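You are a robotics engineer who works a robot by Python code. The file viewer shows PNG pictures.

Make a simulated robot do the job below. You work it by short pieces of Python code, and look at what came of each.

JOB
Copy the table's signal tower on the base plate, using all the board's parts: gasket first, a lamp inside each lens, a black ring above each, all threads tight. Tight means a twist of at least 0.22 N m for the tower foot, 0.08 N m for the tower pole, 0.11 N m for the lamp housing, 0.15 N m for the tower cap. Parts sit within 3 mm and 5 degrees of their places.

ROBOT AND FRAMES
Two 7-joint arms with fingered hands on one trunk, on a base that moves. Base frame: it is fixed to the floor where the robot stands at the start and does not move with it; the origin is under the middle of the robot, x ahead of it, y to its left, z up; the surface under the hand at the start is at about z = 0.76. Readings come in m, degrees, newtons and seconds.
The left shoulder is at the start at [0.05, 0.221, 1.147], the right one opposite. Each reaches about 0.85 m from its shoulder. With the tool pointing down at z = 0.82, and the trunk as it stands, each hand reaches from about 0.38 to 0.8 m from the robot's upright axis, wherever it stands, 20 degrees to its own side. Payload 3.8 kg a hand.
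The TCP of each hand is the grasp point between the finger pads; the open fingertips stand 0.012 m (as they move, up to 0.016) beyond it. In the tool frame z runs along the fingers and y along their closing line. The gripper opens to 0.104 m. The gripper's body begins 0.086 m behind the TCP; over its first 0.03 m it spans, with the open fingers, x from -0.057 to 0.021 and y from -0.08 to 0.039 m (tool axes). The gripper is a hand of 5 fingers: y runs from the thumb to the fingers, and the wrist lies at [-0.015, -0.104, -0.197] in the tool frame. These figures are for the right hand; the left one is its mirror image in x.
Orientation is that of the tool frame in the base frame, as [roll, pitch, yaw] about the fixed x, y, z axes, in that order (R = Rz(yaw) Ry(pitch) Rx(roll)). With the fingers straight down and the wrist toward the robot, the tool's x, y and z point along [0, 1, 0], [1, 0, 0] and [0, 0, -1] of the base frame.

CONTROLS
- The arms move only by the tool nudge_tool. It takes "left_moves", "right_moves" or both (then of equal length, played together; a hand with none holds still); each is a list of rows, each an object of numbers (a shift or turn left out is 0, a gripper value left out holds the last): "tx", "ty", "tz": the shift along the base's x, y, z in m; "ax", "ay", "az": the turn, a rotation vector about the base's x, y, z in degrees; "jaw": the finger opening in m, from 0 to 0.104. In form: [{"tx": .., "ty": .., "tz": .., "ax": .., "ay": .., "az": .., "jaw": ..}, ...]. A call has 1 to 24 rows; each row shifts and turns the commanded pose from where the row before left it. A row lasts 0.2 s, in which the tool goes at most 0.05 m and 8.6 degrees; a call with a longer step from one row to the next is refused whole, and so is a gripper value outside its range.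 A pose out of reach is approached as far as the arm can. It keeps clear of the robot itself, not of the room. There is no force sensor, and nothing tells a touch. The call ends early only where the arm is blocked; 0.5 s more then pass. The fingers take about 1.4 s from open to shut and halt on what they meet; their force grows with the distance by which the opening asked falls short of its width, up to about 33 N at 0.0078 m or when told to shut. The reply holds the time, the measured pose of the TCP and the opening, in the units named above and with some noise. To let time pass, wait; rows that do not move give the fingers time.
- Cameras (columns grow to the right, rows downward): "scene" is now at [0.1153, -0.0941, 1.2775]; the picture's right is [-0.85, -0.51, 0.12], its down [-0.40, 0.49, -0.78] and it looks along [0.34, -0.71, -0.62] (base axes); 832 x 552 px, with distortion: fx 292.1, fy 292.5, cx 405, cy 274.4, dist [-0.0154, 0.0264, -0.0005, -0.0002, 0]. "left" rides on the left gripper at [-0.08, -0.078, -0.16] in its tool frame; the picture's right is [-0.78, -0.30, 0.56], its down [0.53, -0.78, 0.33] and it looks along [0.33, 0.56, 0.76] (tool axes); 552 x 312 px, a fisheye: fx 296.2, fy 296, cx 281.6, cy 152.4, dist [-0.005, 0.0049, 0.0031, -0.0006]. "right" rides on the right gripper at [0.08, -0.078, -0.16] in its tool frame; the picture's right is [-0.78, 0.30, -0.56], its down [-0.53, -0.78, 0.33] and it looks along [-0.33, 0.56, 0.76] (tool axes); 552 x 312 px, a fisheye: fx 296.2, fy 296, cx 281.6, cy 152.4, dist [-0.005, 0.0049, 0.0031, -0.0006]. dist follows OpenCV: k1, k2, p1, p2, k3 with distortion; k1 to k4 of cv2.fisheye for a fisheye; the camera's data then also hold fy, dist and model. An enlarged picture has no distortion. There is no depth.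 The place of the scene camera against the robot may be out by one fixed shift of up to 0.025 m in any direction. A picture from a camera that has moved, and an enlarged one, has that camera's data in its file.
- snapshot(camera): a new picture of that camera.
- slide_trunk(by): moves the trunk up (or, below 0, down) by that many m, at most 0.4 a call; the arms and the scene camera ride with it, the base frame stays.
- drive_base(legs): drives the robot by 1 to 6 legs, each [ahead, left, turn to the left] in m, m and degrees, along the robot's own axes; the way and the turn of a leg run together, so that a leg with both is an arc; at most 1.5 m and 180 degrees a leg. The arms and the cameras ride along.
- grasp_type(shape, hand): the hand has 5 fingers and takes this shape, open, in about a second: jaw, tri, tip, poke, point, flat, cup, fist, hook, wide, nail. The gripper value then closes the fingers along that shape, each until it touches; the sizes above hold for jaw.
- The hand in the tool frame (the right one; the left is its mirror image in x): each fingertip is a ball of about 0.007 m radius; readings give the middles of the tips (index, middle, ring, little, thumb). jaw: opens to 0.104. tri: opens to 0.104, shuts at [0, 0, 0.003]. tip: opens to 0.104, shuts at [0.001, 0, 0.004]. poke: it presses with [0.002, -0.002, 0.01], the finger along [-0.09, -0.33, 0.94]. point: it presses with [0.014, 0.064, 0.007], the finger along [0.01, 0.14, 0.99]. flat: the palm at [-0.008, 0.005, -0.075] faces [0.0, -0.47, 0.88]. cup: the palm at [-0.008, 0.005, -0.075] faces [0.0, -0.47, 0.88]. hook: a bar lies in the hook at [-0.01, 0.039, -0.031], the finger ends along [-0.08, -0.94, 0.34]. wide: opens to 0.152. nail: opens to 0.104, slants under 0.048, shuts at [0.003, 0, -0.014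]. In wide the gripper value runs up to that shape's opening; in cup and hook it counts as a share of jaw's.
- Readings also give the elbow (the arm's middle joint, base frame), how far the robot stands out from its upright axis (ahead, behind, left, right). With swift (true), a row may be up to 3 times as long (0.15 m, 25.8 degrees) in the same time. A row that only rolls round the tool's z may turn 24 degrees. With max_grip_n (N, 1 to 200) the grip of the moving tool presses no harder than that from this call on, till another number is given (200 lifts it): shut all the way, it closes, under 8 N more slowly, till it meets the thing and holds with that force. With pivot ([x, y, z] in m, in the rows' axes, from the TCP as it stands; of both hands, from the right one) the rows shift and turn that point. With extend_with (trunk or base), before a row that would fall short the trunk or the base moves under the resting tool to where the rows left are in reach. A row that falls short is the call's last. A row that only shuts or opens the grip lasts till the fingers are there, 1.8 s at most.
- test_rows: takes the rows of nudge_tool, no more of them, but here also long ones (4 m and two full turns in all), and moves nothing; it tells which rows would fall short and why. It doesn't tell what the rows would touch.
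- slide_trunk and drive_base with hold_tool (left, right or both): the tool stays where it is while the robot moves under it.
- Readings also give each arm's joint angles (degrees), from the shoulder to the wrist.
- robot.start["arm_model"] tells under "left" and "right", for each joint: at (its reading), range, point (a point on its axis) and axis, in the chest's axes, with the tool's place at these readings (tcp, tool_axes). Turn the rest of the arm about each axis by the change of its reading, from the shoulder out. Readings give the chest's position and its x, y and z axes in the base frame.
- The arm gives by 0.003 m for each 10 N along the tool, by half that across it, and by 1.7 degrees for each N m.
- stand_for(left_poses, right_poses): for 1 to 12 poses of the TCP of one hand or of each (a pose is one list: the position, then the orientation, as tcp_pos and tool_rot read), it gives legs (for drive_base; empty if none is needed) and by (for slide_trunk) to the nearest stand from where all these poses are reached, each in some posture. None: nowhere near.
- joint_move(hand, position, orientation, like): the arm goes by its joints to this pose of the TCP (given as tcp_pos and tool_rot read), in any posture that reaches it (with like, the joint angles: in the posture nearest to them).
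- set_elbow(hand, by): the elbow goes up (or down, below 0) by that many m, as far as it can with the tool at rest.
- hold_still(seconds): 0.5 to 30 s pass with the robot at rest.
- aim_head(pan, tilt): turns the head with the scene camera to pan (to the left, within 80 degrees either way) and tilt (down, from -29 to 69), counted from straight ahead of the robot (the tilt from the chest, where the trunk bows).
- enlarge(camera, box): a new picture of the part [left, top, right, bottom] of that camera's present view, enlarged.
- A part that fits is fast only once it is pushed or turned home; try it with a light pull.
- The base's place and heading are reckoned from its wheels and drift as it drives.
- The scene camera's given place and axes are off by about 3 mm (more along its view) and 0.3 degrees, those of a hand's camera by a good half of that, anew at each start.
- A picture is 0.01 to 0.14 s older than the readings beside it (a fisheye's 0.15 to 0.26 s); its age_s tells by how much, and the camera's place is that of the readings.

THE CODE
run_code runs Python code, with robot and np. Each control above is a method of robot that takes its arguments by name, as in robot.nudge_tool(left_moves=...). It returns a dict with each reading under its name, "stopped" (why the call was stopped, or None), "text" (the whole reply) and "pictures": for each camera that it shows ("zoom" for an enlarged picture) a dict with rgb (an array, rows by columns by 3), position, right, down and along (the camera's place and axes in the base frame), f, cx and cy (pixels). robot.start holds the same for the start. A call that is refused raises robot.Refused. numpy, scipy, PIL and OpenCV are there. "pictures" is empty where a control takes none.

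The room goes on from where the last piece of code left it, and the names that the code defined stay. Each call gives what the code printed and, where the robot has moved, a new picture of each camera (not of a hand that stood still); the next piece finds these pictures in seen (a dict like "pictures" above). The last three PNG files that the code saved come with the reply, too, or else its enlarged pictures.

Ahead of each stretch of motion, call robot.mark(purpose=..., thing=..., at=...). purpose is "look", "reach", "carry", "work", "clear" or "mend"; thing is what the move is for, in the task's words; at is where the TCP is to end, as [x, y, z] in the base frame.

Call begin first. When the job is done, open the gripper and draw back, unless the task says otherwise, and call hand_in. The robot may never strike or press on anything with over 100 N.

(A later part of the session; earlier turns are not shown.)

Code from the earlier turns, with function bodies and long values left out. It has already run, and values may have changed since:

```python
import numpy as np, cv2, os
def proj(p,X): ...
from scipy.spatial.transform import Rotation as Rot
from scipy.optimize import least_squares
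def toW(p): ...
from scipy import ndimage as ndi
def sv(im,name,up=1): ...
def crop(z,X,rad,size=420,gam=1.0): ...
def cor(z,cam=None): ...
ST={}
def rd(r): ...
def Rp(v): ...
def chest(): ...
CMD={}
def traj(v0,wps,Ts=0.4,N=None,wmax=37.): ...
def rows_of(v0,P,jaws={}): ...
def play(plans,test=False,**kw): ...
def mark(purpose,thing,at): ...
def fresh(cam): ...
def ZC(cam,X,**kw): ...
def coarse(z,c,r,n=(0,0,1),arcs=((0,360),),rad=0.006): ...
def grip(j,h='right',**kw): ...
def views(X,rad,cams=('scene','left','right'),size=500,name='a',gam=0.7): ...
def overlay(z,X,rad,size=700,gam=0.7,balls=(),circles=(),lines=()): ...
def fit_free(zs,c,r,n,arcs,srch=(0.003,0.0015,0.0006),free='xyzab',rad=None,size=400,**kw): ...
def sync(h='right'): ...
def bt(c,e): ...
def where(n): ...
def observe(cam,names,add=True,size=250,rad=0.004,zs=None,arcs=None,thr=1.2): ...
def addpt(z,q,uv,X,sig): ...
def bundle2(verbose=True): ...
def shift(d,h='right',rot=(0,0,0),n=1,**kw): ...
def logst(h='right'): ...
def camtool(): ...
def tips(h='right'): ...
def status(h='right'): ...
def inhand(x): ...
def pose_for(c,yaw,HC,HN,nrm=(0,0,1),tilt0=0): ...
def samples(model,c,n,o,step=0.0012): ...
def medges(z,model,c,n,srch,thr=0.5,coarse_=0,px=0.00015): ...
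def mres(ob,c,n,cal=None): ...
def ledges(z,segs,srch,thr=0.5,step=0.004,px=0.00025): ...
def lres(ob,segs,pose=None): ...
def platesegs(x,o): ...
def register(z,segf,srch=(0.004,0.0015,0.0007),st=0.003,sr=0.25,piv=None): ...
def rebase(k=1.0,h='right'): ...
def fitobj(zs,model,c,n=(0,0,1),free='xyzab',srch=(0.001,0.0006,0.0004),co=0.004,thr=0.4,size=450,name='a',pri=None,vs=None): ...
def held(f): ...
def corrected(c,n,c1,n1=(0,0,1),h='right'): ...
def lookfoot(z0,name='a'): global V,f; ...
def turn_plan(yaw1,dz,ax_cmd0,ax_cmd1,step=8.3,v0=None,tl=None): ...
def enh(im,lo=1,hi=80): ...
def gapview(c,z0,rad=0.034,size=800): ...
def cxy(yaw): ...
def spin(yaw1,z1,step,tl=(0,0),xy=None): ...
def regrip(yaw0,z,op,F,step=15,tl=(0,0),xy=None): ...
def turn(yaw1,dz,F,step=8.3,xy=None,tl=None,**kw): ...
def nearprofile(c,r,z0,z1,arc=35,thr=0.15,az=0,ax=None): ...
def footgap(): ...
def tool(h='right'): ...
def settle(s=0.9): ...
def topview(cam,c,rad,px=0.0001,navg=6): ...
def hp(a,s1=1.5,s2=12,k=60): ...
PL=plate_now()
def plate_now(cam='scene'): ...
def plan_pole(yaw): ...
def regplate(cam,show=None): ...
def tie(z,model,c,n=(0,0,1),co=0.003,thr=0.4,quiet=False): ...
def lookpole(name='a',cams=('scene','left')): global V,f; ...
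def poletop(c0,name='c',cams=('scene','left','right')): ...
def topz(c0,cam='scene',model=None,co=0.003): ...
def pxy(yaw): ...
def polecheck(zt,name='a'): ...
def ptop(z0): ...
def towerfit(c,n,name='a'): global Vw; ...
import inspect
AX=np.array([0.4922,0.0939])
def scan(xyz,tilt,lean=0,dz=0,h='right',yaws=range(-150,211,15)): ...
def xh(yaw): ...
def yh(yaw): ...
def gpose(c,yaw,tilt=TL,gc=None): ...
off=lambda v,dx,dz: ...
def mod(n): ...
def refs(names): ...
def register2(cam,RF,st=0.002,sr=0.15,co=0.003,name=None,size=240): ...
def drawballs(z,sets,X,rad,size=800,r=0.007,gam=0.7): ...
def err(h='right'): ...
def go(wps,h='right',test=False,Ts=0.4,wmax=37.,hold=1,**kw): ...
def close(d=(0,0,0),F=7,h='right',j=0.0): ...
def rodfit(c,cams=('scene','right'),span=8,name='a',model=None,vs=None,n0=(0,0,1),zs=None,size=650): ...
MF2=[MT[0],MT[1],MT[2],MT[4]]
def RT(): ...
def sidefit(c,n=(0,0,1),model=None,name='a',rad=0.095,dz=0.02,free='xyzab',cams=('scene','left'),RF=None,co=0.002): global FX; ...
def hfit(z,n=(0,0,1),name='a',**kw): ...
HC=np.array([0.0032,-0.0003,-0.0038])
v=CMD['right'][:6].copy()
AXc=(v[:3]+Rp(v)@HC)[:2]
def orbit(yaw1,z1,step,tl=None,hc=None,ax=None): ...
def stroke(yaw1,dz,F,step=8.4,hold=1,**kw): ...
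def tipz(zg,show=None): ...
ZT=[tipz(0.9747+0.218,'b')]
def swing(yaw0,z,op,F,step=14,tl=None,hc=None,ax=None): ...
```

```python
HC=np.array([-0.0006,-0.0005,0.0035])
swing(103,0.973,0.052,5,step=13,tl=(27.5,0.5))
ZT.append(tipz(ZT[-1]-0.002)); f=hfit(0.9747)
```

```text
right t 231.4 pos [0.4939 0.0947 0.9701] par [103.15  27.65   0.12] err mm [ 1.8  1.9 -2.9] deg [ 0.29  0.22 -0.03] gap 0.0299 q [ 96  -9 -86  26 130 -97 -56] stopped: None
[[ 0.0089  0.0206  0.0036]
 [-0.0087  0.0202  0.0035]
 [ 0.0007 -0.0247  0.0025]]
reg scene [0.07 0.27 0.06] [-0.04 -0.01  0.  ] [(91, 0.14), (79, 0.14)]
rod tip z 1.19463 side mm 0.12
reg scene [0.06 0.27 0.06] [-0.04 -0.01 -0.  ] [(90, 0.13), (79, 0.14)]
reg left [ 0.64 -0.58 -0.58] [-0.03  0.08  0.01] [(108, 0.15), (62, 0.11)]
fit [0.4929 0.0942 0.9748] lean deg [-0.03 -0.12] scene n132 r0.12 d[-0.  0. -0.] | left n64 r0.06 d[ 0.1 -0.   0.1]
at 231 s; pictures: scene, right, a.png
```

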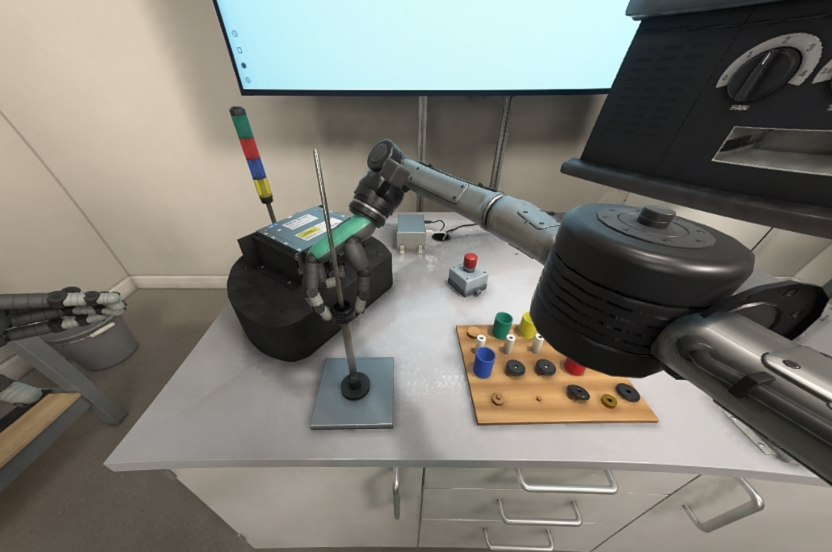

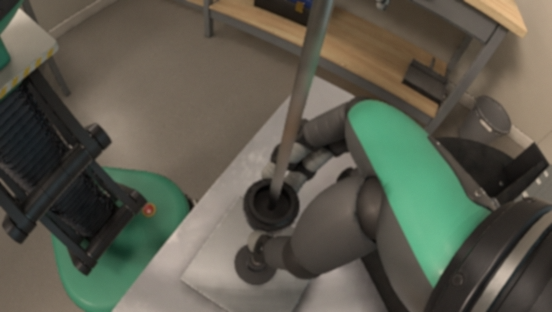

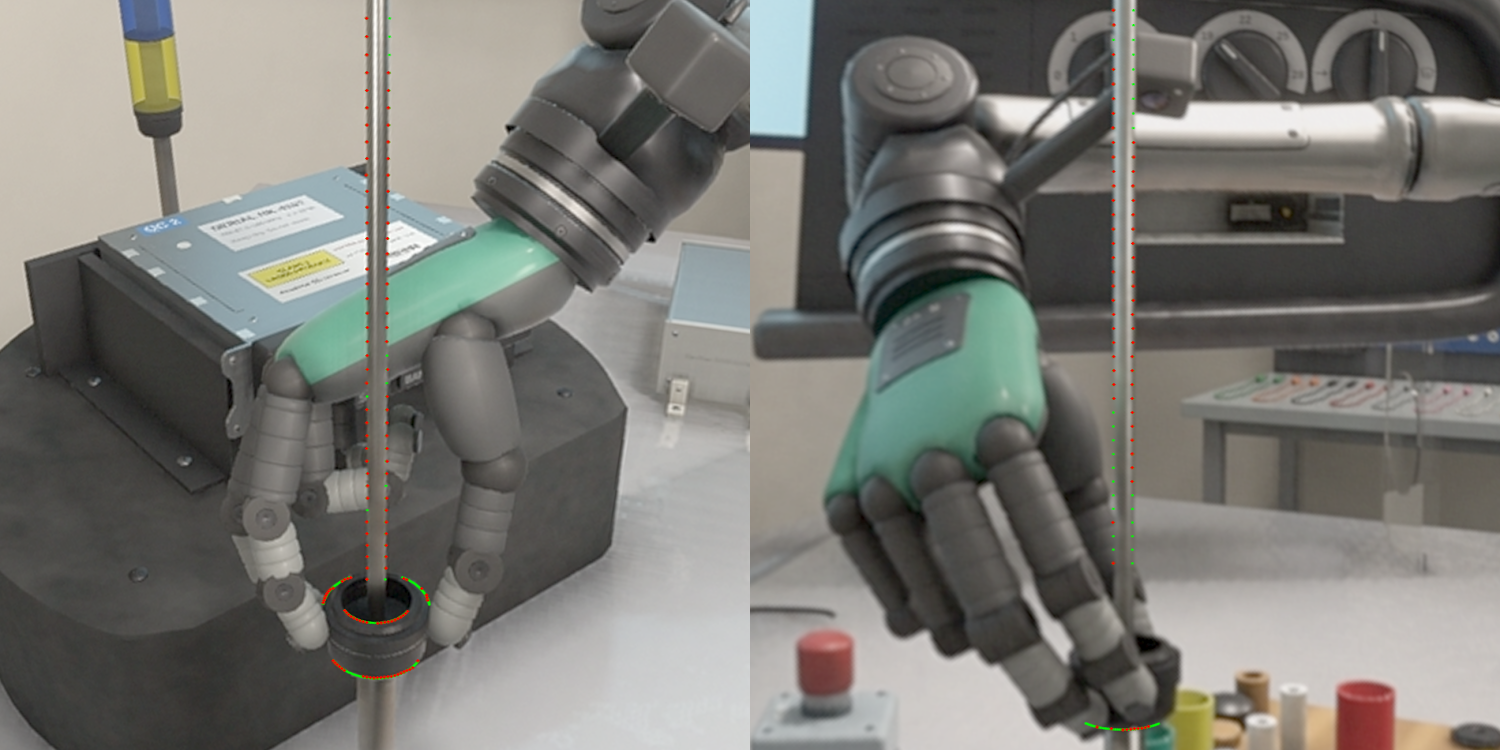

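```python
import io,contextlib
def quiet(fn,*a,**k):
    with contextlib.redirect_stdout(io.StringIO()): return fn(*a,**k)
TURN=153
for i in range(3):
    if i: swing(103,0.973+ZT[-1]-1.19463,0.052,5,step=13)
    stroke(-68,-0.0013,5); TURN+=171
    ZT.append(quiet(tipz,ZT[-1]-0.002)); x=plate_now('scene')
    print('== turned',TURN,'tip',round(ZT[-1],5),'step',round((ZT[-1]-ZT[-2])*1e3,2))
    if ZT[-2]-ZT[-1]<0.00055 or abs(x[2]-PL[2])>0.7: break
f=hfit(ZT[-1]-0.2199)
```

```text
right t 236.5 pos [0.4911 0.092  0.9691] par [-67.72  27.41   0.07] err mm [ 0.7  0.7 -2.6] deg [-0.39 -0.06  0.08] gap 0.0295 q [ 106   -3  -99   90   62 -108  166] stopped: None
[[ 0.0089  0.0206  0.0036]
 [-0.0087  0.0202  0.0035]
 [ 0.0007 -0.0247  0.0025]]
plate [-0.04 -0.15] -0.03 inliers 82
== turned 324 tip 1.19395 step -0.68
right t 242.2 pos [0.495  0.0942 0.9681] par [103.03  27.61   0.39] err mm [ 2.9  1.3 -4.2] deg [ 0.07  0.13 -0.02] gap 0.0298 q [ 95  -9 -82  26 126 -98 -56] stopped: None
[[ 0.0089  0.0212  0.0035]
 [-0.0089  0.0215  0.0038]
 [ 0.     -0.024   0.003 ]]
right t 247.3 pos [0.4914 0.0932 0.9661] par [-67.9   27.66   0.14] err mm [ 1.   2.  -4.9] deg [-0.23 -0.27 -0.06] gap 0.0289 q [ 107   -3  -99   91   63 -108  167] stopped: None
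[[ 0.0089  0.0212  0.0035]
 [-0.0105  0.0215  0.0029]
 [ 0.     -0.024   0.003 ]]
plate [0.05 0.02] -0.04 inliers 89
== turned 495 tip 1.19315 step -0.8
right t 253.0 pos [0.4925 0.095  0.9679] par [103.09  27.53   0.3 ] err mm [ 0.4  2.1 -3.6] deg [0.16 0.07 0.  ] gap 0.0296 q [ 94  -8 -82  28 125 -97 -55] stopped: None
[[ 0.0092  0.0209  0.0036]
 [-0.0093  0.0202  0.0036]
 [-0.0007 -0.0251  0.0032]]
right t 258.1 pos [0.4907 0.0922 0.9635] par [-67.84  27.54   0.1 ] err mm [ 0.3  0.9 -6.7] deg [-0.32 -0.17 -0.03] gap 0.0278 q [ 107   -3 -100   90   63 -108  167] stopped: None
[[ 0.0093  0.0203  0.0041]
 [-0.0082  0.0206  0.0036]
 [ 0.0001 -0.0235  0.0025]]
plate [ 0.01 -0.05] -0.02 inliers 104
== turned 666 tip 1.19247 step -0.68
reg scene [-0.05  0.03  0.04] [-0.02 -0.01 -0.  ] [(92, 0.11), (55, 0.04)]
reg left [ 1.13 -0.22 -0.68] [-0.01  0.06  0.02] [(105, 0.16), (55, 0.13)]
fit [0.4922 0.094  0.9721] lean deg [ 0.11 -0.08] scene n51 r0.11 d[-0. -0. -0.] | left n50 r0.06 d[0. 0. 0.]
at 258 s; pictures: scene, right, a.png
```

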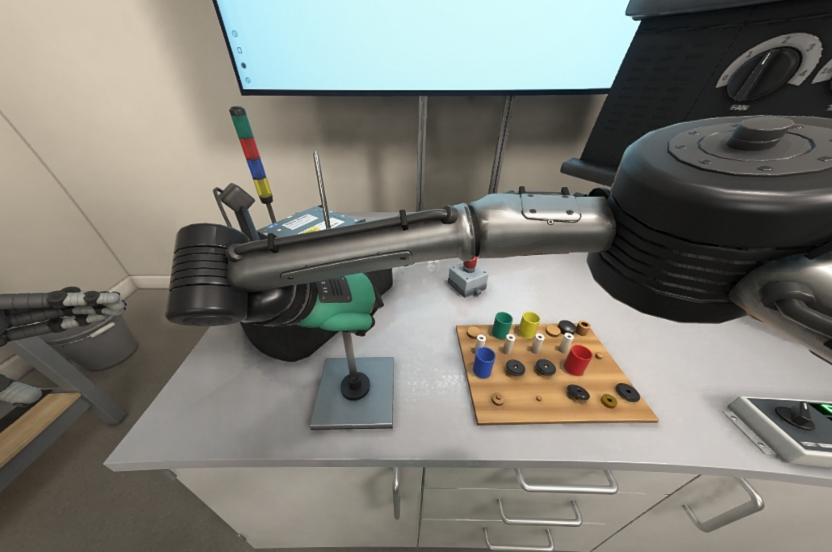

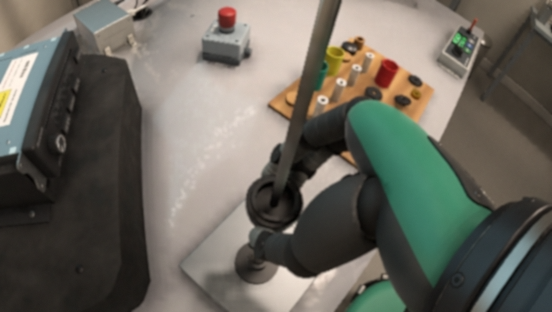

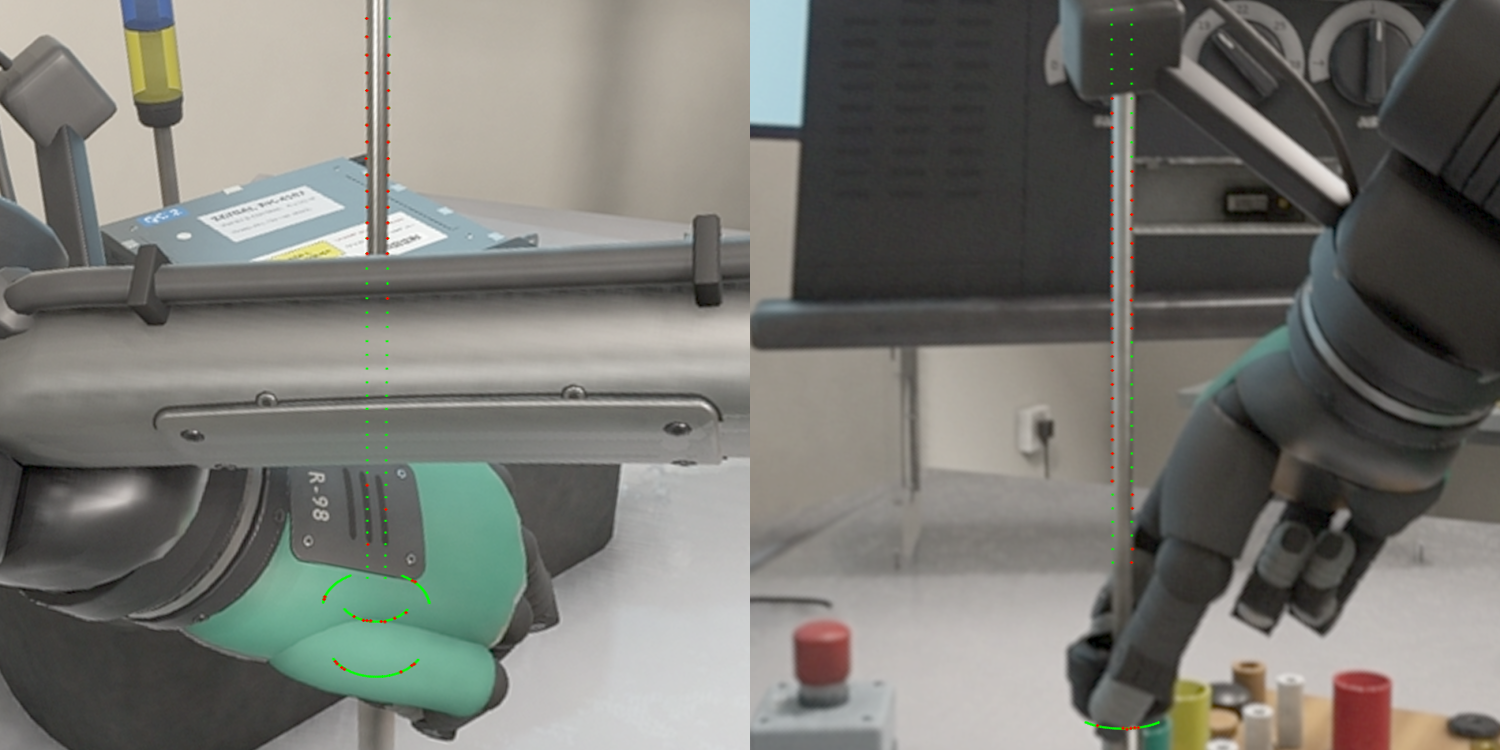

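```python
MHr=[('c',-0.0004,0.0182,((30,150),(210,330))),('c',0.0036,0.0122,((-150,-20),(20,150))),('s',0.003,0.012,0.08)]
def handrel(zs_,name='a'):
    z=views([*AX,zs_+0.02],0.07,cams=('right',),name=None)['right']
    f=fitobj([z],MHr,[*AX,zs_],(0,0,1),free='xyz',co=0.005,size=700,name=name); p,R=tool()
    tp=p-(f['c']-[*AX,zs_]); print('true tcp',tp,'true-CMD',((tp-CMD['right'][:3])*1e3).round(1),'reading-true',((p-tp)*1e3).round(1)); return tp
tp=handrel(0.9724)
fx=register2('right',[(np.r_[AX,0.7769],MF2)]); print(toW(ST['right_tcp_pos']),chest()[0],ST['trunk travel left (down, up)'])
```

```text
fit [0.4918 0.0917 0.9705] lean deg [0. 0.] right n140 r0.10 d[-0. -0. -0.]
true tcp [0.4911 0.0944 0.9655] true-CMD [ 0.7  3.2 -4.8] reading-true [-0.4 -2.2 -1.9]
reg right [ 0.83  1.15 -0.17] [-0.01 -0.01  0.  ] [(117, 0.08)]
[0.4925 0.0942 0.9637] [0.011  0.0024 1.1517] [-0.225, 0.231]
at 258 s; pictures: a.png
```

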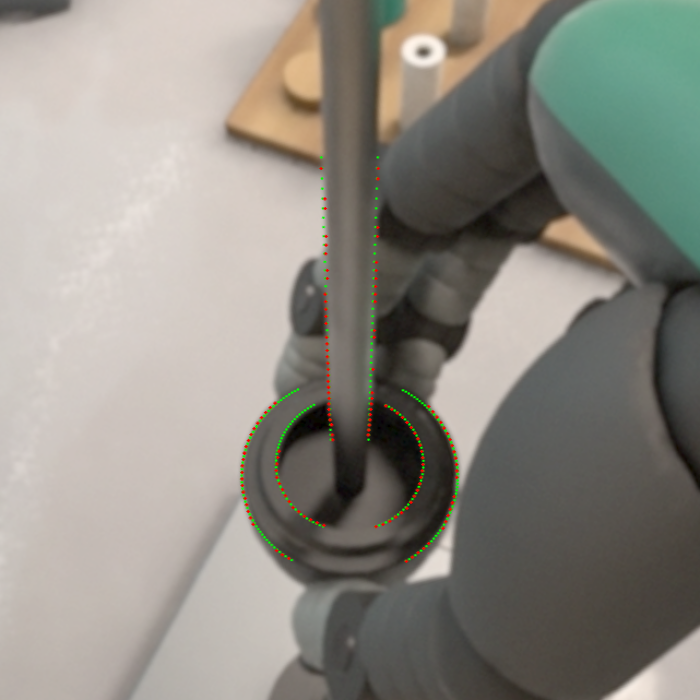

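```python
ez=-0.0052
for i in range(2):
    sh=ZT[-1]-0.2199
    swing(103,sh-0.0038-ez,0.052,5,step=13); e1=err()[2]
    stroke(-68,-0.0003,5); TURN+=171; ez=(e1+err()[2])/2-0.0003
    ZT.append(quiet(tipz,ZT[-1]-0.002)); x=plate_now('scene')
    print('== turned',TURN,'tip',round(ZT[-1],5),'step',round((ZT[-1]-ZT[-2])*1e3,2))
    if ZT[-2]-ZT[-1]<0.00055 or abs(x[2]-PL[2])>0.7: break
tp=handrel(ZT[-1]-0.2199)
```

```text
right t 263.8 pos [0.4917 0.0961 0.9683] par [102.87  27.29   0.33] err mm [-0.4  3.2 -5.6] deg [ 0.2  -0.17 -0.21] gap 0.0257 q [ 94  -7 -81  29 124 -97 -54] stopped: None
[[ 0.0087  0.0194  0.0052]
 [-0.009   0.0207  0.0036]
 [ 0.0001 -0.025   0.0024]]
right t 268.9 pos [0.4906 0.0915 0.968 ] par [-67.99  27.56   0.29] err mm [ 0.2  0.2 -5.7] deg [-0.15 -0.13 -0.09] gap 0.0267 q [ 108   -3 -100   91   64 -107  167] stopped: None
[[ 0.011   0.0181  0.004 ]
 [-0.0098  0.0195  0.0031]
 [ 0.0013 -0.0256  0.003 ]]
plate [ 0.12 -0.12] -0.02 inliers 108
== turned 837 tip 1.19167 step -0.8
right t 274.8 pos [0.4914 0.0951 0.9679] par [103.08  27.47   0.29] err mm [-0.7  2.2 -6. ] deg [ 0.19  0.01 -0.01] gap 0.0279 q [ 95  -8 -82  28 125 -97 -55] stopped: None
[[ 0.0095  0.0214  0.0041]
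 [-0.0075  0.0205  0.0043]
 [ 0.0004 -0.0241  0.0024]]
right t 279.8 pos [0.4897 0.0922 0.9685] par [-68.01  27.6    0.52] err mm [-0.7  0.9 -5.1] deg [ 0.06 -0.09 -0.  ] gap 0.0284 q [ 108   -3 -100   91   65 -107  167] stopped: None
[[ 0.0084  0.0196  0.0044]
 [-0.0082  0.0197  0.0045]
 [ 0.     -0.0255  0.0027]]
plate [-0.02 -0.11] -0.0 inliers 105
== turned 1008 tip 1.19124 step -0.43
fit [0.4916 0.0929 0.9699] lean deg [0. 0.] right n136 r0.09 d[-0. -0. -0.]
true tcp [0.4902 0.0932 0.9699] true-CMD [-0.1  2.  -3.7] reading-true [-0.6 -1.  -1.4]
at 280 s; pictures: scene, right, a.png
```

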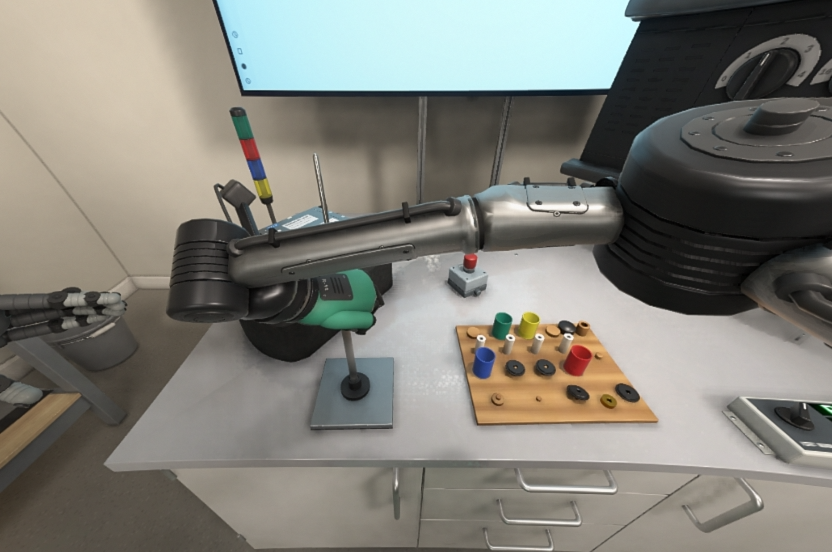

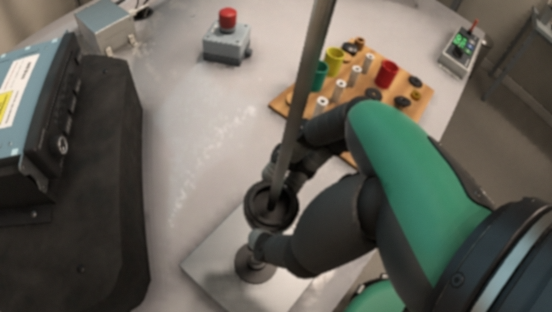

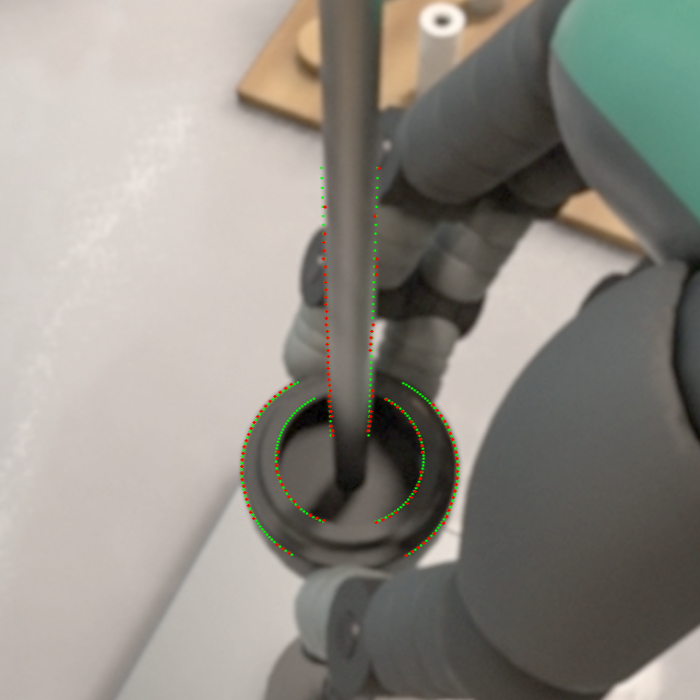

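```python
def twist():
    T=np.array(ST['right_fingertips']); p,R=tool(); e=np.degrees(Rot.from_matrix(R@Rp(CMD['right']).T).as_rotvec())
    return (T[0,0]+T[1,0])/2-T[4,0], e[2]
sh=ZT[-1]-0.2199
swing(103,sh-0.0042+0.0048,0.052,5,step=13); print(twist())
for y in (46,-11,-68):
    stroke(y,-0.0001,5); TURN+=57; tw=twist()
    ZT.append(quiet(tipz,ZT[-1]-0.002)); x=plate_now('scene')
    print('== turned',TURN,'tip',round(ZT[-1],5),'step',round((ZT[-1]-ZT[-2])*1e3,2),'twist',tw)
    if abs(tw[0])>0.003 or abs(x[2]-PL[2])>0.7: break
tp=handrel(ZT[-1]-0.2199)
```

```text
right t 285.5 pos [0.491  0.0952 0.9668] par [103.26  27.54   0.07] err mm [-1.2  2.3 -5.2] deg [0.36 0.12 0.06] gap 0.028 q [ 95  -7 -82  29 126 -97 -54] stopped: None
[[ 0.0086  0.0212  0.0042]
 [-0.0097  0.0202  0.0038]
 [-0.0002 -0.0237  0.0034]]
(np.float64(-0.00035000000000000016), np.float64(0.0565451510290161))
right t 287.4 pos [0.4907 0.0927 0.9673] par [46.27 27.7   0.19] err mm [-1.6  0.9 -4.5] deg [ 0.34 -0.05  0.12] gap 0.0277 q [100  28 -95  92 108 -43  19] stopped: None
[[ 0.0086  0.0212  0.0042]
 [-0.0097  0.0202  0.0038]
 [ 0.0003 -0.0232  0.0031]]
plate [ 0.   -0.15] -0.02 inliers 97
== turned 1065 tip 1.19081 step -0.43 twist (np.float64(-0.0008500000000000001), np.float64(0.12303108423111069))
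right t 289.7 pos [0.4925 0.0908 0.9673] par [-10.91  27.8    0.35] err mm [ 1.  -0.2 -4.4] deg [ 0.27 -0.19  0.02] gap 0.026 q [ 114   23 -107  113   53  -62  125] stopped: None
[[ 0.0099  0.0208  0.004 ]
 [-0.0075  0.0208  0.0054]
 [-0.0001 -0.0232  0.0039]]
plate [ 0.03 -0.15] -0.05 inliers 103
== turned 1122 tip 1.19057 step -0.24 twist (np.float64(0.0013000000000000006), np.float64(0.021930491982834806))
right t 291.8 pos [0.4908 0.0924 0.9662] par [-67.99  27.28   0.6 ] err mm [ 0.5  1.1 -5.4] deg [-0.    0.24  0.06] gap 0.0292 q [ 108   -3 -100   91   64 -107  167] stopped: None
[[ 0.0092  0.0201  0.0037]
 [-0.0083  0.0197  0.0039]
 [ 0.0022 -0.0249  0.003 ]]
plate [ 0.01 -0.1 ] -0.03 inliers 106
== turned 1179 tip 1.19057 step 0.0 twist (np.float64(-0.0017500000000000003), np.float64(0.0574988264212242))
fit [0.4921 0.0921 0.9701] lean deg [0. 0.] right n127 r0.08 d[-0. -0. -0.]
true tcp [0.4909 0.0941 0.9668] true-CMD [ 0.5  2.9 -4.8] reading-true [-0.1 -1.8 -0.6]
at 292 s; pictures: scene, a.png
```

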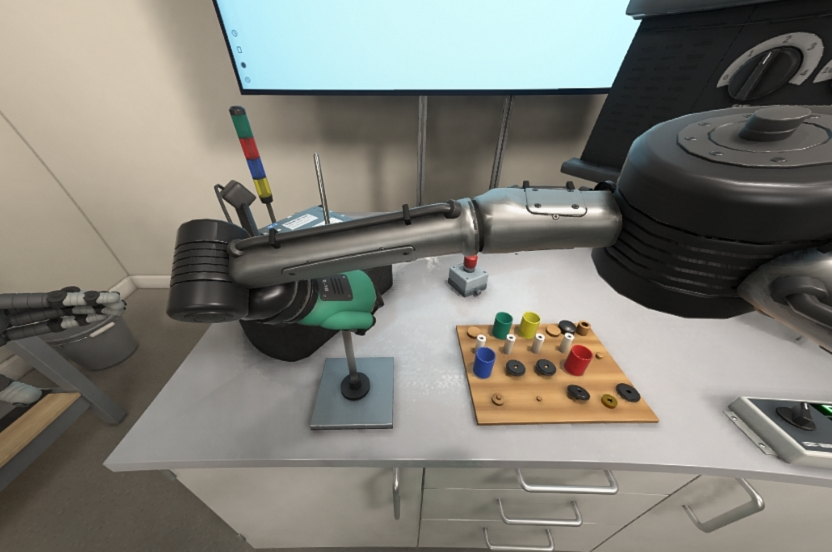

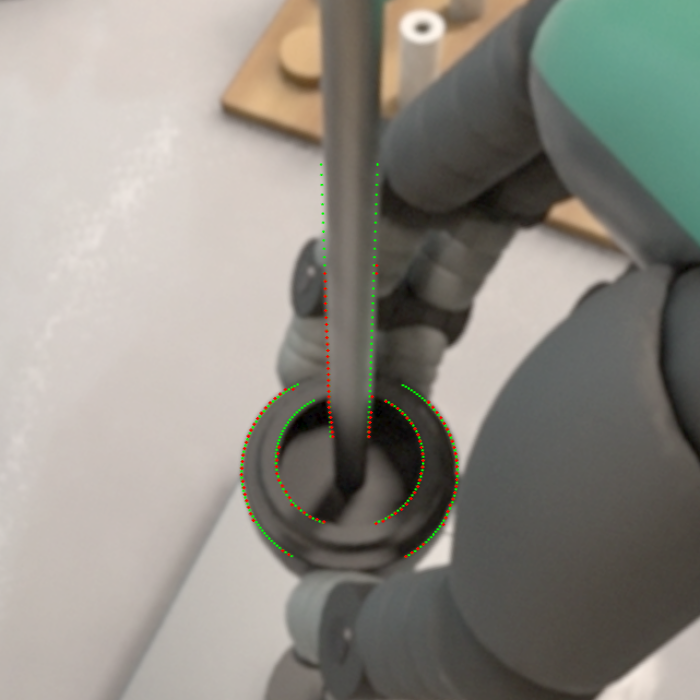

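```python
sh=ZT[-1]-0.2199
swing(90,sh-0.0045+0.0048,0.052,6,step=13); print(twist())
for y in (65,40,15,-10,-35):
    stroke(y,-0.0001,6); TURN+=25; tw=twist()
    ZT.append(quiet(tipz,ZT[-1]-0.002)); x=plate_now('scene')
    print('== turned',TURN,'tip',round(ZT[-1],5),'step',round((ZT[-1]-ZT[-2])*1e3,2),'twist',tw)
    if abs(tw[0])>0.0025 or abs(x[2]-PL[2])>0.7: break
tp=handrel(ZT[-1]-0.2199)
f=hfit(ZT[-1]-0.2199,name='b')
```

```text
right t 298.3 pos [0.4922 0.0927 0.9664] par [89.85 27.89  0.39] err mm [-0.1  0.  -4.6] deg [ 0.09  0.39 -0.2 ] gap 0.0319 q [ 94   6 -84  51 128 -82 -38] stopped: None
[[ 0.0093  0.0212  0.0041]
 [-0.0081  0.0218  0.0035]
 [ 0.0006 -0.0238  0.0025]]
(np.float64(-1.0842021724855044e-19), np.float64(-0.198621960914567))
right t 299.8 pos [0.4908 0.0921 0.9635] par [65.33 27.54  0.35] err mm [-1.6 -0.  -7.3] deg [ 0.14 -0.03  0.26] gap 0.032 q [ 95  21 -88  77 120 -59 -10] stopped: None
[[ 0.0093  0.0212  0.0041]
 [-0.0083  0.0223  0.004 ]
 [ 0.0001 -0.0233  0.002 ]]
plate [ 0.01 -1.32] -0.03 inliers 93
== turned 1204 tip 1.19082 step 0.25 twist (np.float64(0.0003999999999999996), np.float64(0.257727960953586))
right t 301.2 pos [0.4915 0.0931 0.9658] par [40.07 28.02  0.18] err mm [-0.8  1.5 -5. ] deg [ 0.58  0.11 -0.08] gap 0.0323 q [105  30 -99  96 103 -39  31] stopped: None
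[[ 0.0092  0.0217  0.0045]
 [-0.0089  0.0212  0.0037]
 [ 0.0001 -0.0233  0.002 ]]
plate [ 0.07 -0.18] -0.01 inliers 96
== turned 1229 tip 1.19063 step -0.19 twist (np.float64(4.9999999999999955e-05), np.float64(-0.07609409752352297))
right t 302.5 pos [0.4916 0.0914 0.966 ] par [15.17 27.46  0.24] err mm [-0.4  0.2 -4.7] deg [ 0.03 -0.23  0.05] gap 0.0326 q [ 114   29 -109  108   68  -39   88] stopped: None
[[ 0.0092  0.0217  0.0045]
 [-0.0089  0.0212  0.0037]
 [-0.0003 -0.0239  0.0022]]
plate [-0.08 -0.19] -0.01 inliers 104
== turned 1254 tip 1.19069 step 0.06 twist (np.float64(0.00044999999999999993), np.float64(0.04564561069938161))
right t 304.0 pos [0.4912 0.0914 0.9653] par [-9.81 27.77  0.19] err mm [-0.4  0.4 -5.2] deg [ 0.21 -0.31  0.05] gap 0.0295 q [ 115   23 -108  113   54  -61  124] stopped: None
[[ 0.0085  0.0221  0.005 ]
 [-0.0089  0.0212  0.0037]
 [ 0.0002 -0.0243  0.0029]]
plate [ 0.07 -0.13] -0.04 inliers 101
== turned 1279 tip 1.19063 step -0.06 twist (np.float64(-0.00039999999999999964), np.float64(0.04548354113442837))
right t 305.9 pos [0.4893 0.0918 0.9648] par [-34.49  27.38   0.19] err mm [-1.7  0.9 -5.7] deg [-0.25 -0.16  0.37] gap 0.0293 q [ 114   12 -105  109   56  -83  146] stopped: None
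[[ 0.0085  0.0221  0.005 ]
 [-0.0091  0.0201  0.003 ]
 [ 0.0002 -0.0243  0.0029]]
plate [-0.   -0.14] -0.05 inliers 104
== turned 1304 tip 1.19057 step -0.06 twist (np.float64(-0.0004999999999999999), np.float64(0.3684648755039946))
fit [0.4921 0.0934 0.969 ] lean deg [0. 0.] right n149 r0.10 d[-0. -0. -0.]
true tcp [0.4895 0.0923 0.9665] true-CMD [-1.6  1.4 -4. ] reading-true [-0.1 -0.5 -1.7]
reg scene [0.01 0.16 0.08] [-0.02 -0.01 -0.  ] [(93, 0.1), (65, 0.05)]
reg left [-0.5  -1.67  0.21] [-0.05  0.08 -0.02] [(121, 0.14), (62, 0.15)]
fit [0.4924 0.0947 0.9712] lean deg [ 0.15 -0.29] scene n47 r0.10 d[0. 0. 0.] | left n74 r0.08 d[-0.1 -0.  -0.1]
at 306 s; pictures: scene, right, a.png, b.png
```

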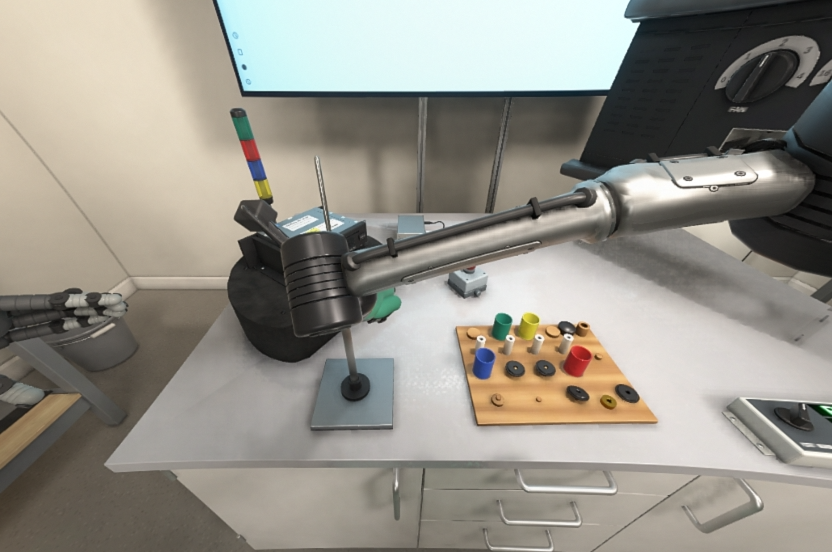

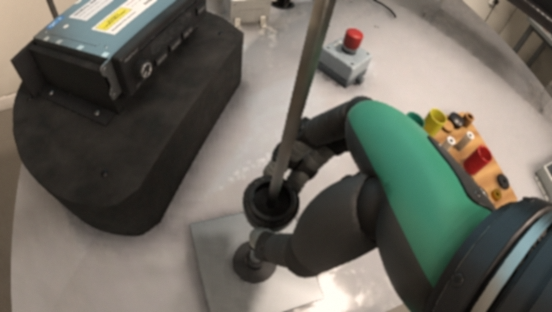

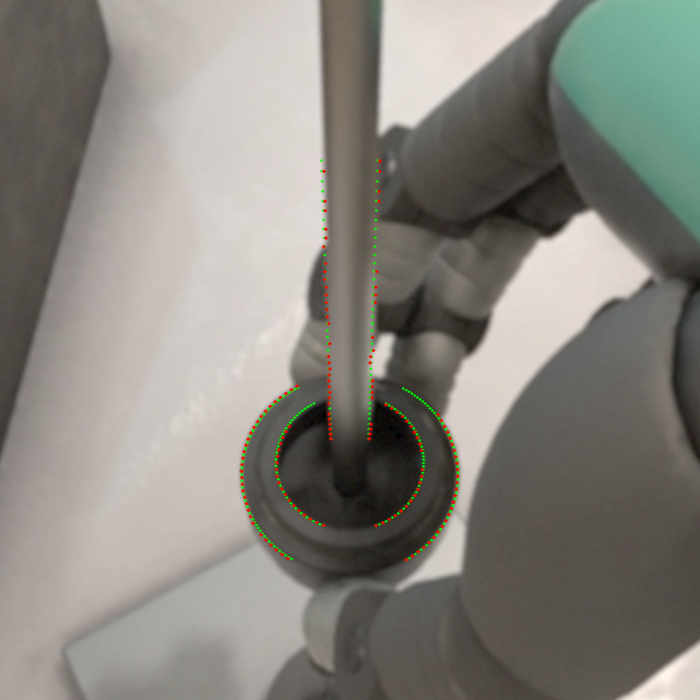

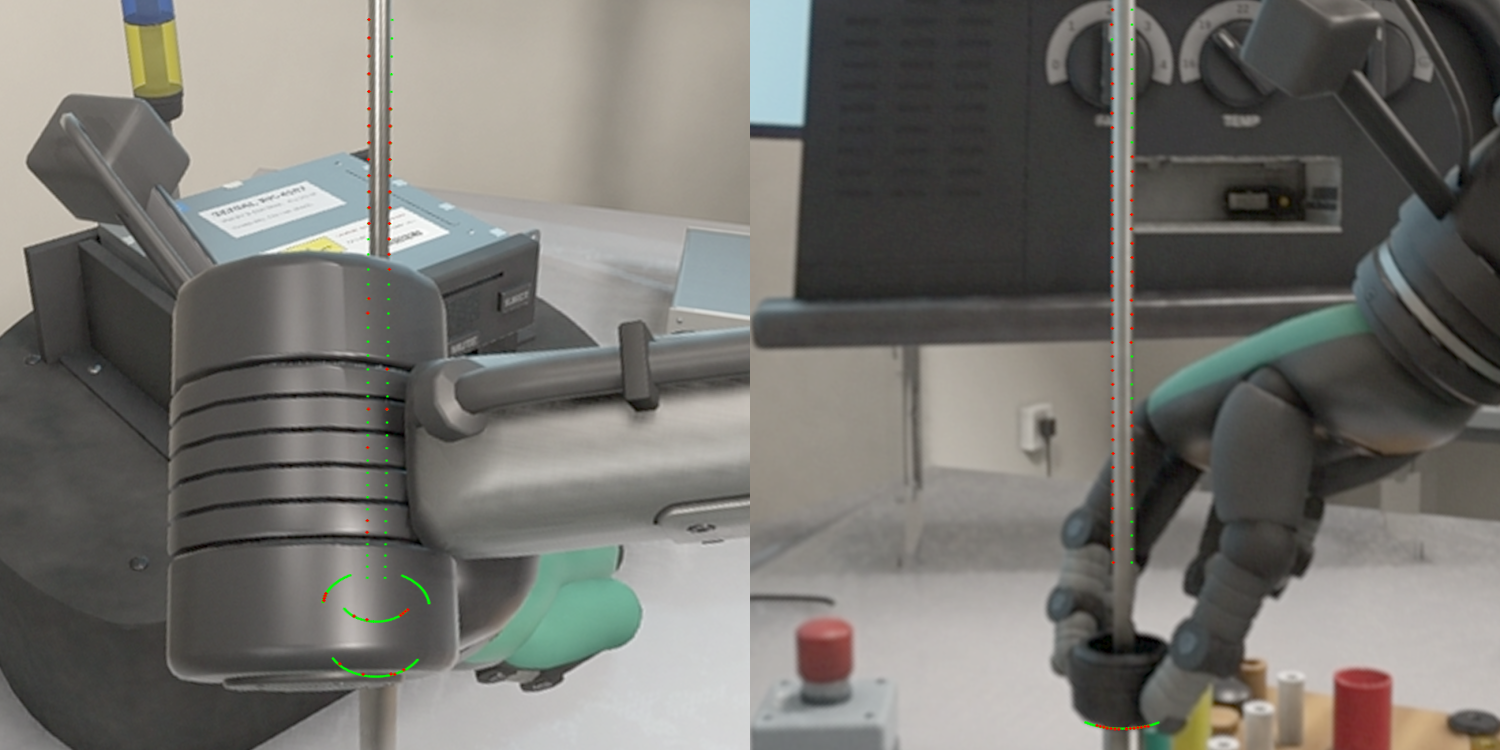

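```python
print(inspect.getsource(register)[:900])
def yawcam():
    """true yaw of the hand against its command, from the plate's edges in the hand camera"""
    z=ZC('right',[*PL[:2],0.77],half=125); best=None; x=PL.copy()
    for s_ in (0.005,0.002,0.0008,0.0005):
        ob=ledges(z,platesegs(x,z['position']),s_,thr=1.0)
        def f(v):
            y=x.copy(); y[:3]=v; return lres(ob,platesegs(y,z['position']))*1e3
        x[:3]=least_squares(f,x[:3],loss='cauchy',f_scale=max(0.1,s_*200),x_scale=[1e-3,1e-3,1]).x
    e=twist()[1]; print('lag by reading',round(e,2),'by picture',round(e-(x[2]-PL[2]),2),'inl',(np.abs(f(x[:3]))<0.15).sum()); return e-(x[2]-PL[2])
yawcam()
close(F=16); yawcam(); x=plate_now('scene'); quiet(tipz,1.189)
for y in (-44,-53):
    stroke(y,0,16,step=4.6,hold=2); yawcam(); x=plate_now('scene'); tipz(1.189); print(twist())
    if abs(x[2]-PL[2])>0.7: break
tp=handrel(0.9707)
```

```text
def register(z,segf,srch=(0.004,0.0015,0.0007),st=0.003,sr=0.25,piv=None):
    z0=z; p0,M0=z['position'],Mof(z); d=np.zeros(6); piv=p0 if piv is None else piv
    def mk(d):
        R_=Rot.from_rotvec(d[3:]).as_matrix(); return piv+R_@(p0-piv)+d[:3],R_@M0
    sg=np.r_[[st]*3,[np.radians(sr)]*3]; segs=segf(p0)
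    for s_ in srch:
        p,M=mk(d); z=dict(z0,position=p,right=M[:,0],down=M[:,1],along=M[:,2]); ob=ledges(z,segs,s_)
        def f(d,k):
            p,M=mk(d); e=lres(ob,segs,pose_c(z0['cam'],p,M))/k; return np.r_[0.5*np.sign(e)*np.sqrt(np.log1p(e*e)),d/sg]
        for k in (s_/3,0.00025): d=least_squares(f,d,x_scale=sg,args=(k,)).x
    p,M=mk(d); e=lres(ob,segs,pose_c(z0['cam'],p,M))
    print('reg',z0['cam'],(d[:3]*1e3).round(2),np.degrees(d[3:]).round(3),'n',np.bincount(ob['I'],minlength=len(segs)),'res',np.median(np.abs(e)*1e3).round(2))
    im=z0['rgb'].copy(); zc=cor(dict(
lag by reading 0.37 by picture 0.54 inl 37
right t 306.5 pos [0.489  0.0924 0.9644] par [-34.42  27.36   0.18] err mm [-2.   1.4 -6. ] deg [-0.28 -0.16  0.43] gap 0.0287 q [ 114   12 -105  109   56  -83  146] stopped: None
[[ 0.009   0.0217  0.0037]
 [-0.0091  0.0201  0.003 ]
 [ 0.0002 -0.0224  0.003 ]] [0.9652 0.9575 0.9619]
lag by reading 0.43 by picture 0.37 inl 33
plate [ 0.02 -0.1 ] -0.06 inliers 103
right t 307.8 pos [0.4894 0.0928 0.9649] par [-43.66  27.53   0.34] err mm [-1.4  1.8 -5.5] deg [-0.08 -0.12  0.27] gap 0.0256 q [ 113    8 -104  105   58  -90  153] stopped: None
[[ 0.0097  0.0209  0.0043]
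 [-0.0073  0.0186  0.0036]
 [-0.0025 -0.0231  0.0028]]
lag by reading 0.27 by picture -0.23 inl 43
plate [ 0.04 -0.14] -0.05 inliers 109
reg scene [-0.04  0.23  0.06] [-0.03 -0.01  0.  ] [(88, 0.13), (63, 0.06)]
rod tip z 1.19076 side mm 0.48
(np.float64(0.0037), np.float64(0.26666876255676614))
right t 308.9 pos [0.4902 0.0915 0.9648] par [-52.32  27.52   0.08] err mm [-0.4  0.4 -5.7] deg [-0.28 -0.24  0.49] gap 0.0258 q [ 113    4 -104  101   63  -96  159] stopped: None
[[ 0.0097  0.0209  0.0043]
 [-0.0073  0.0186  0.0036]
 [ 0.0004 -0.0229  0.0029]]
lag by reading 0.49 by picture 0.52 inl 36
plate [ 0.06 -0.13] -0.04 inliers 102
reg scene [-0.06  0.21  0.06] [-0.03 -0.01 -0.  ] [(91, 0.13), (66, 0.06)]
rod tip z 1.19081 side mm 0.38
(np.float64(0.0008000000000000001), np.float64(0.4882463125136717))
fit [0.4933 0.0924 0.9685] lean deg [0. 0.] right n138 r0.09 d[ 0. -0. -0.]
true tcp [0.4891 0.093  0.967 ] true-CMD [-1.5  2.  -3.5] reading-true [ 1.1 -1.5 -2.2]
at 309 s; pictures: scene, right, a.png
```

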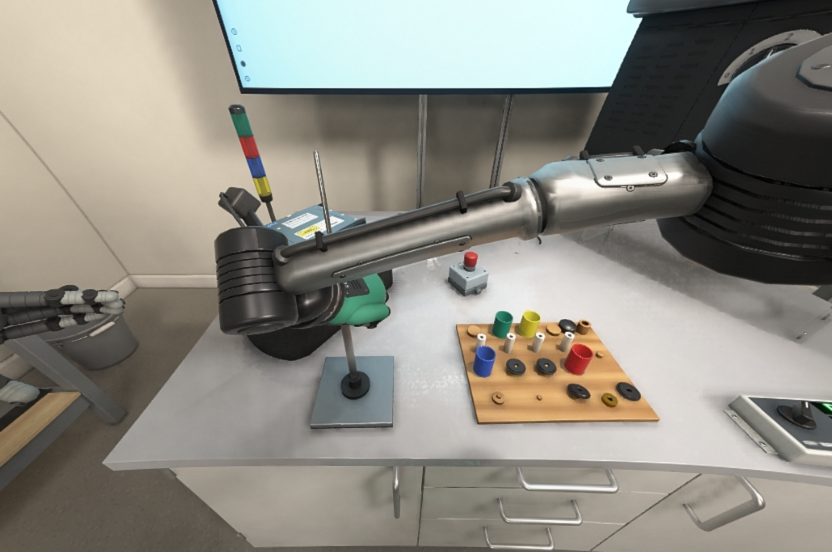

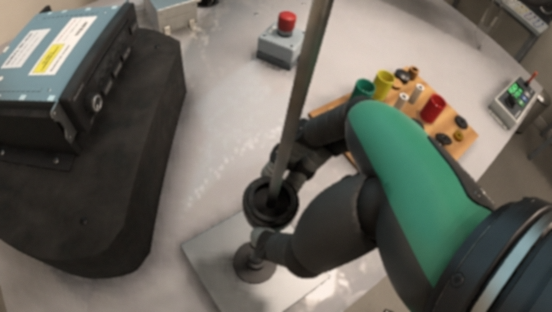

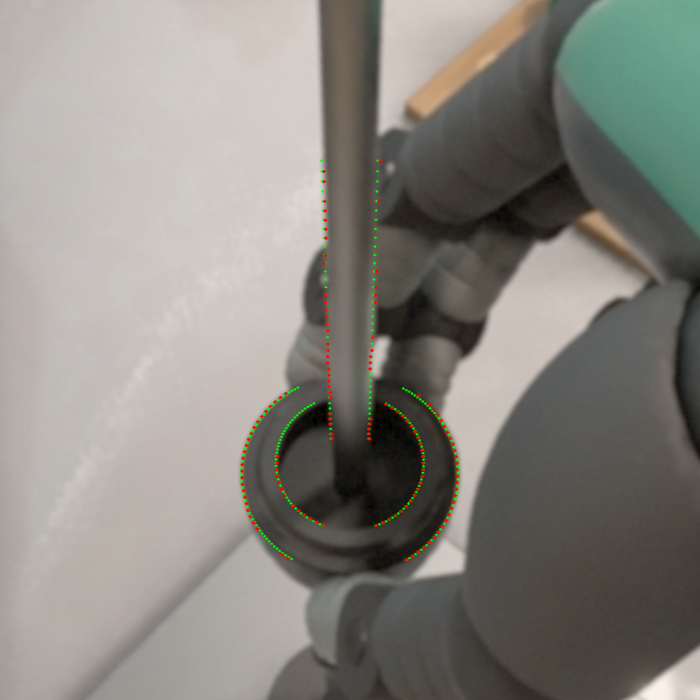

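```python
def facets(zs_,name='a',rr=((0.0182,-0.0004),(0.0122,0.0036)),Ns=(16,20,24,28,32,36,40,48),c0=None,model=None):
    c0=np.r_[AX,zs_] if c0 is None else c0
    f=quiet(fitobj,[views(c0+[0,0,0.02],0.07,cams=('right',),name=None)['right']],model or MHr,c0,(0,0,1),free='xyz',co=0.005,name=None); c=f['c']
    qs=[]
    for k in range(4):
        z=ZC('right',c,half=44); q=crop(cor(z),c,0.023,900); qs.append(q['rgb'].astype(np.float32))
    im=np.mean(qs,0); sv((255*(im/255.)**0.5).astype(np.uint8),name); g=ndi.gaussian_filter(np.sqrt(im.mean(2)+2),1.5)
    th=np.radians(np.arange(0,360,0.5)); out=[]; strips=[]
    for r,dz in rr:
        s=np.arange(-0.0008,0.00081,0.00002); P=c+np.stack([np.outer(np.cos(th),r+s),np.outer(np.sin(th),r+s),np.full((len(th),len(s)),dz)],2)
        uv=proj(q,P.reshape(-1,3)); I=ndi.map_coordinates(g,uv.T[::-1],order=1).reshape(len(th),-1); G=np.abs(np.gradient(I,axis=1)); W=np.clip(G-0.6*G.max(1,keepdims=True),0,None)
        e=(W@s)/W.sum(1); w=np.clip(G.max(1),0,np.percentile(G.max(1),70))**2; e=e-ndi.gaussian_filter1d(e*w,16,mode='wrap')/ndi.gaussian_filter1d(w,16,mode='wrap'); w=w*(np.abs(e)<0.00015)
        A={N:2*(w*e*np.exp(1j*N*th)).sum()/w.sum() for N in Ns}
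        print(r,{N:(round(abs(a)*1e6),round(np.degrees(np.angle(a))/N,1)) for N,a in A.items()})
facets(0.9707)
```

```text
0.0182 {16: (7, np.float64(-5.4)), 20: (6, np.float64(6.2)), 24: (2, np.float64(1.5)), 28: (6, np.float64(0.1)), 32: (27, np.float64(4.4)), 36: (3, np.float64(3.7)), 40: (4, np.float64(-1.4)), 48: (1, np.float64(2.5))}
0.0122 {16: (5, np.float64(-5.7)), 20: (5, np.float64(7.1)), 24: (5, np.float64(1.4)), 28: (4, np.float64(-6.1)), 32: (24, np.float64(4.4)), 36: (5, np.float64(0.2)), 40: (6, np.float64(-3.6)), 48: (2, np.float64(-1.3))}
at 309 s; pictures: a.png
```

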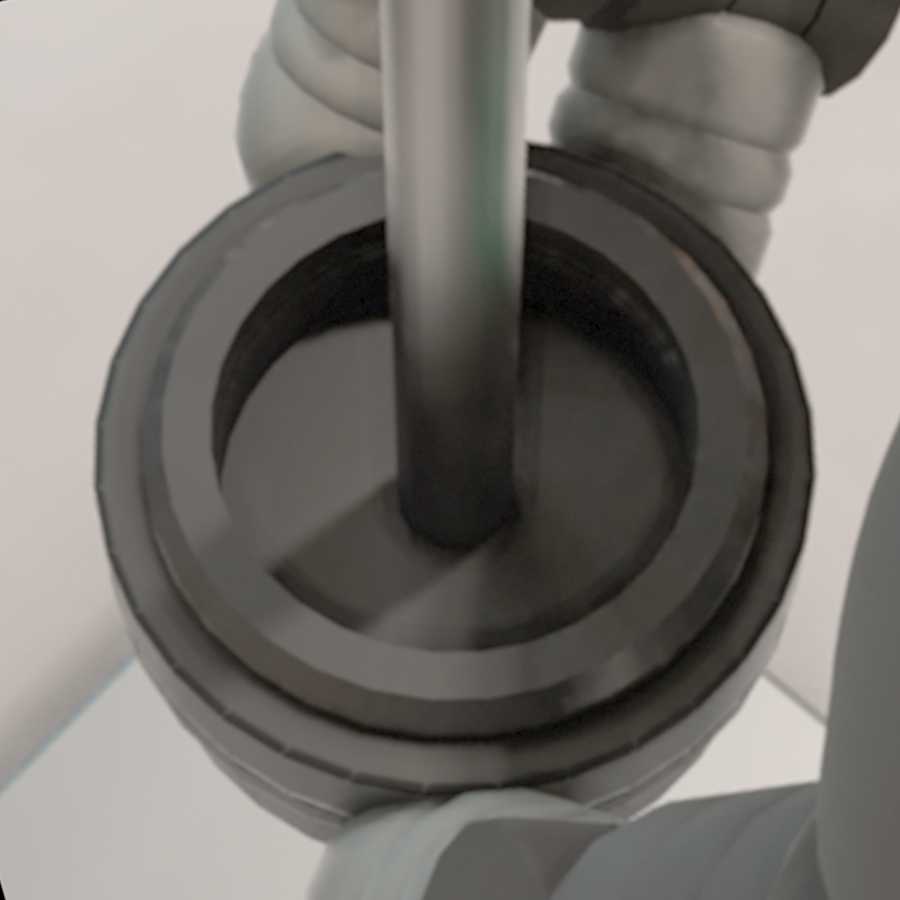

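```python
stroke(-58,0,16,step=4.6,hold=2); x=plate_now('scene'); print(twist()); facets(0.9707,Ns=(32,))
```

```text
right t 310.0 pos [0.4882 0.0917 0.9645] par [-57.79  27.28   0.32] err mm [-2.4  0.6 -6. ] deg [-0.25  0.1   0.13] gap 0.026 q [ 112    1 -103   98   64  -99  162] stopped: None
[[ 0.0097  0.0209  0.0043]
 [-0.0089  0.0182  0.0034]
 [ 0.0004 -0.0229  0.0029]]
plate [ 0.05 -0.1 ] -0.05 inliers 101
(np.float64(1.6263032587282567e-19), np.float64(0.13148765522804085))
0.0182 {32: (30, np.float64(1.2))}
0.0122 {32: (20, np.float64(0.7))}
at 310 s; pictures: scene, right, a.png
```

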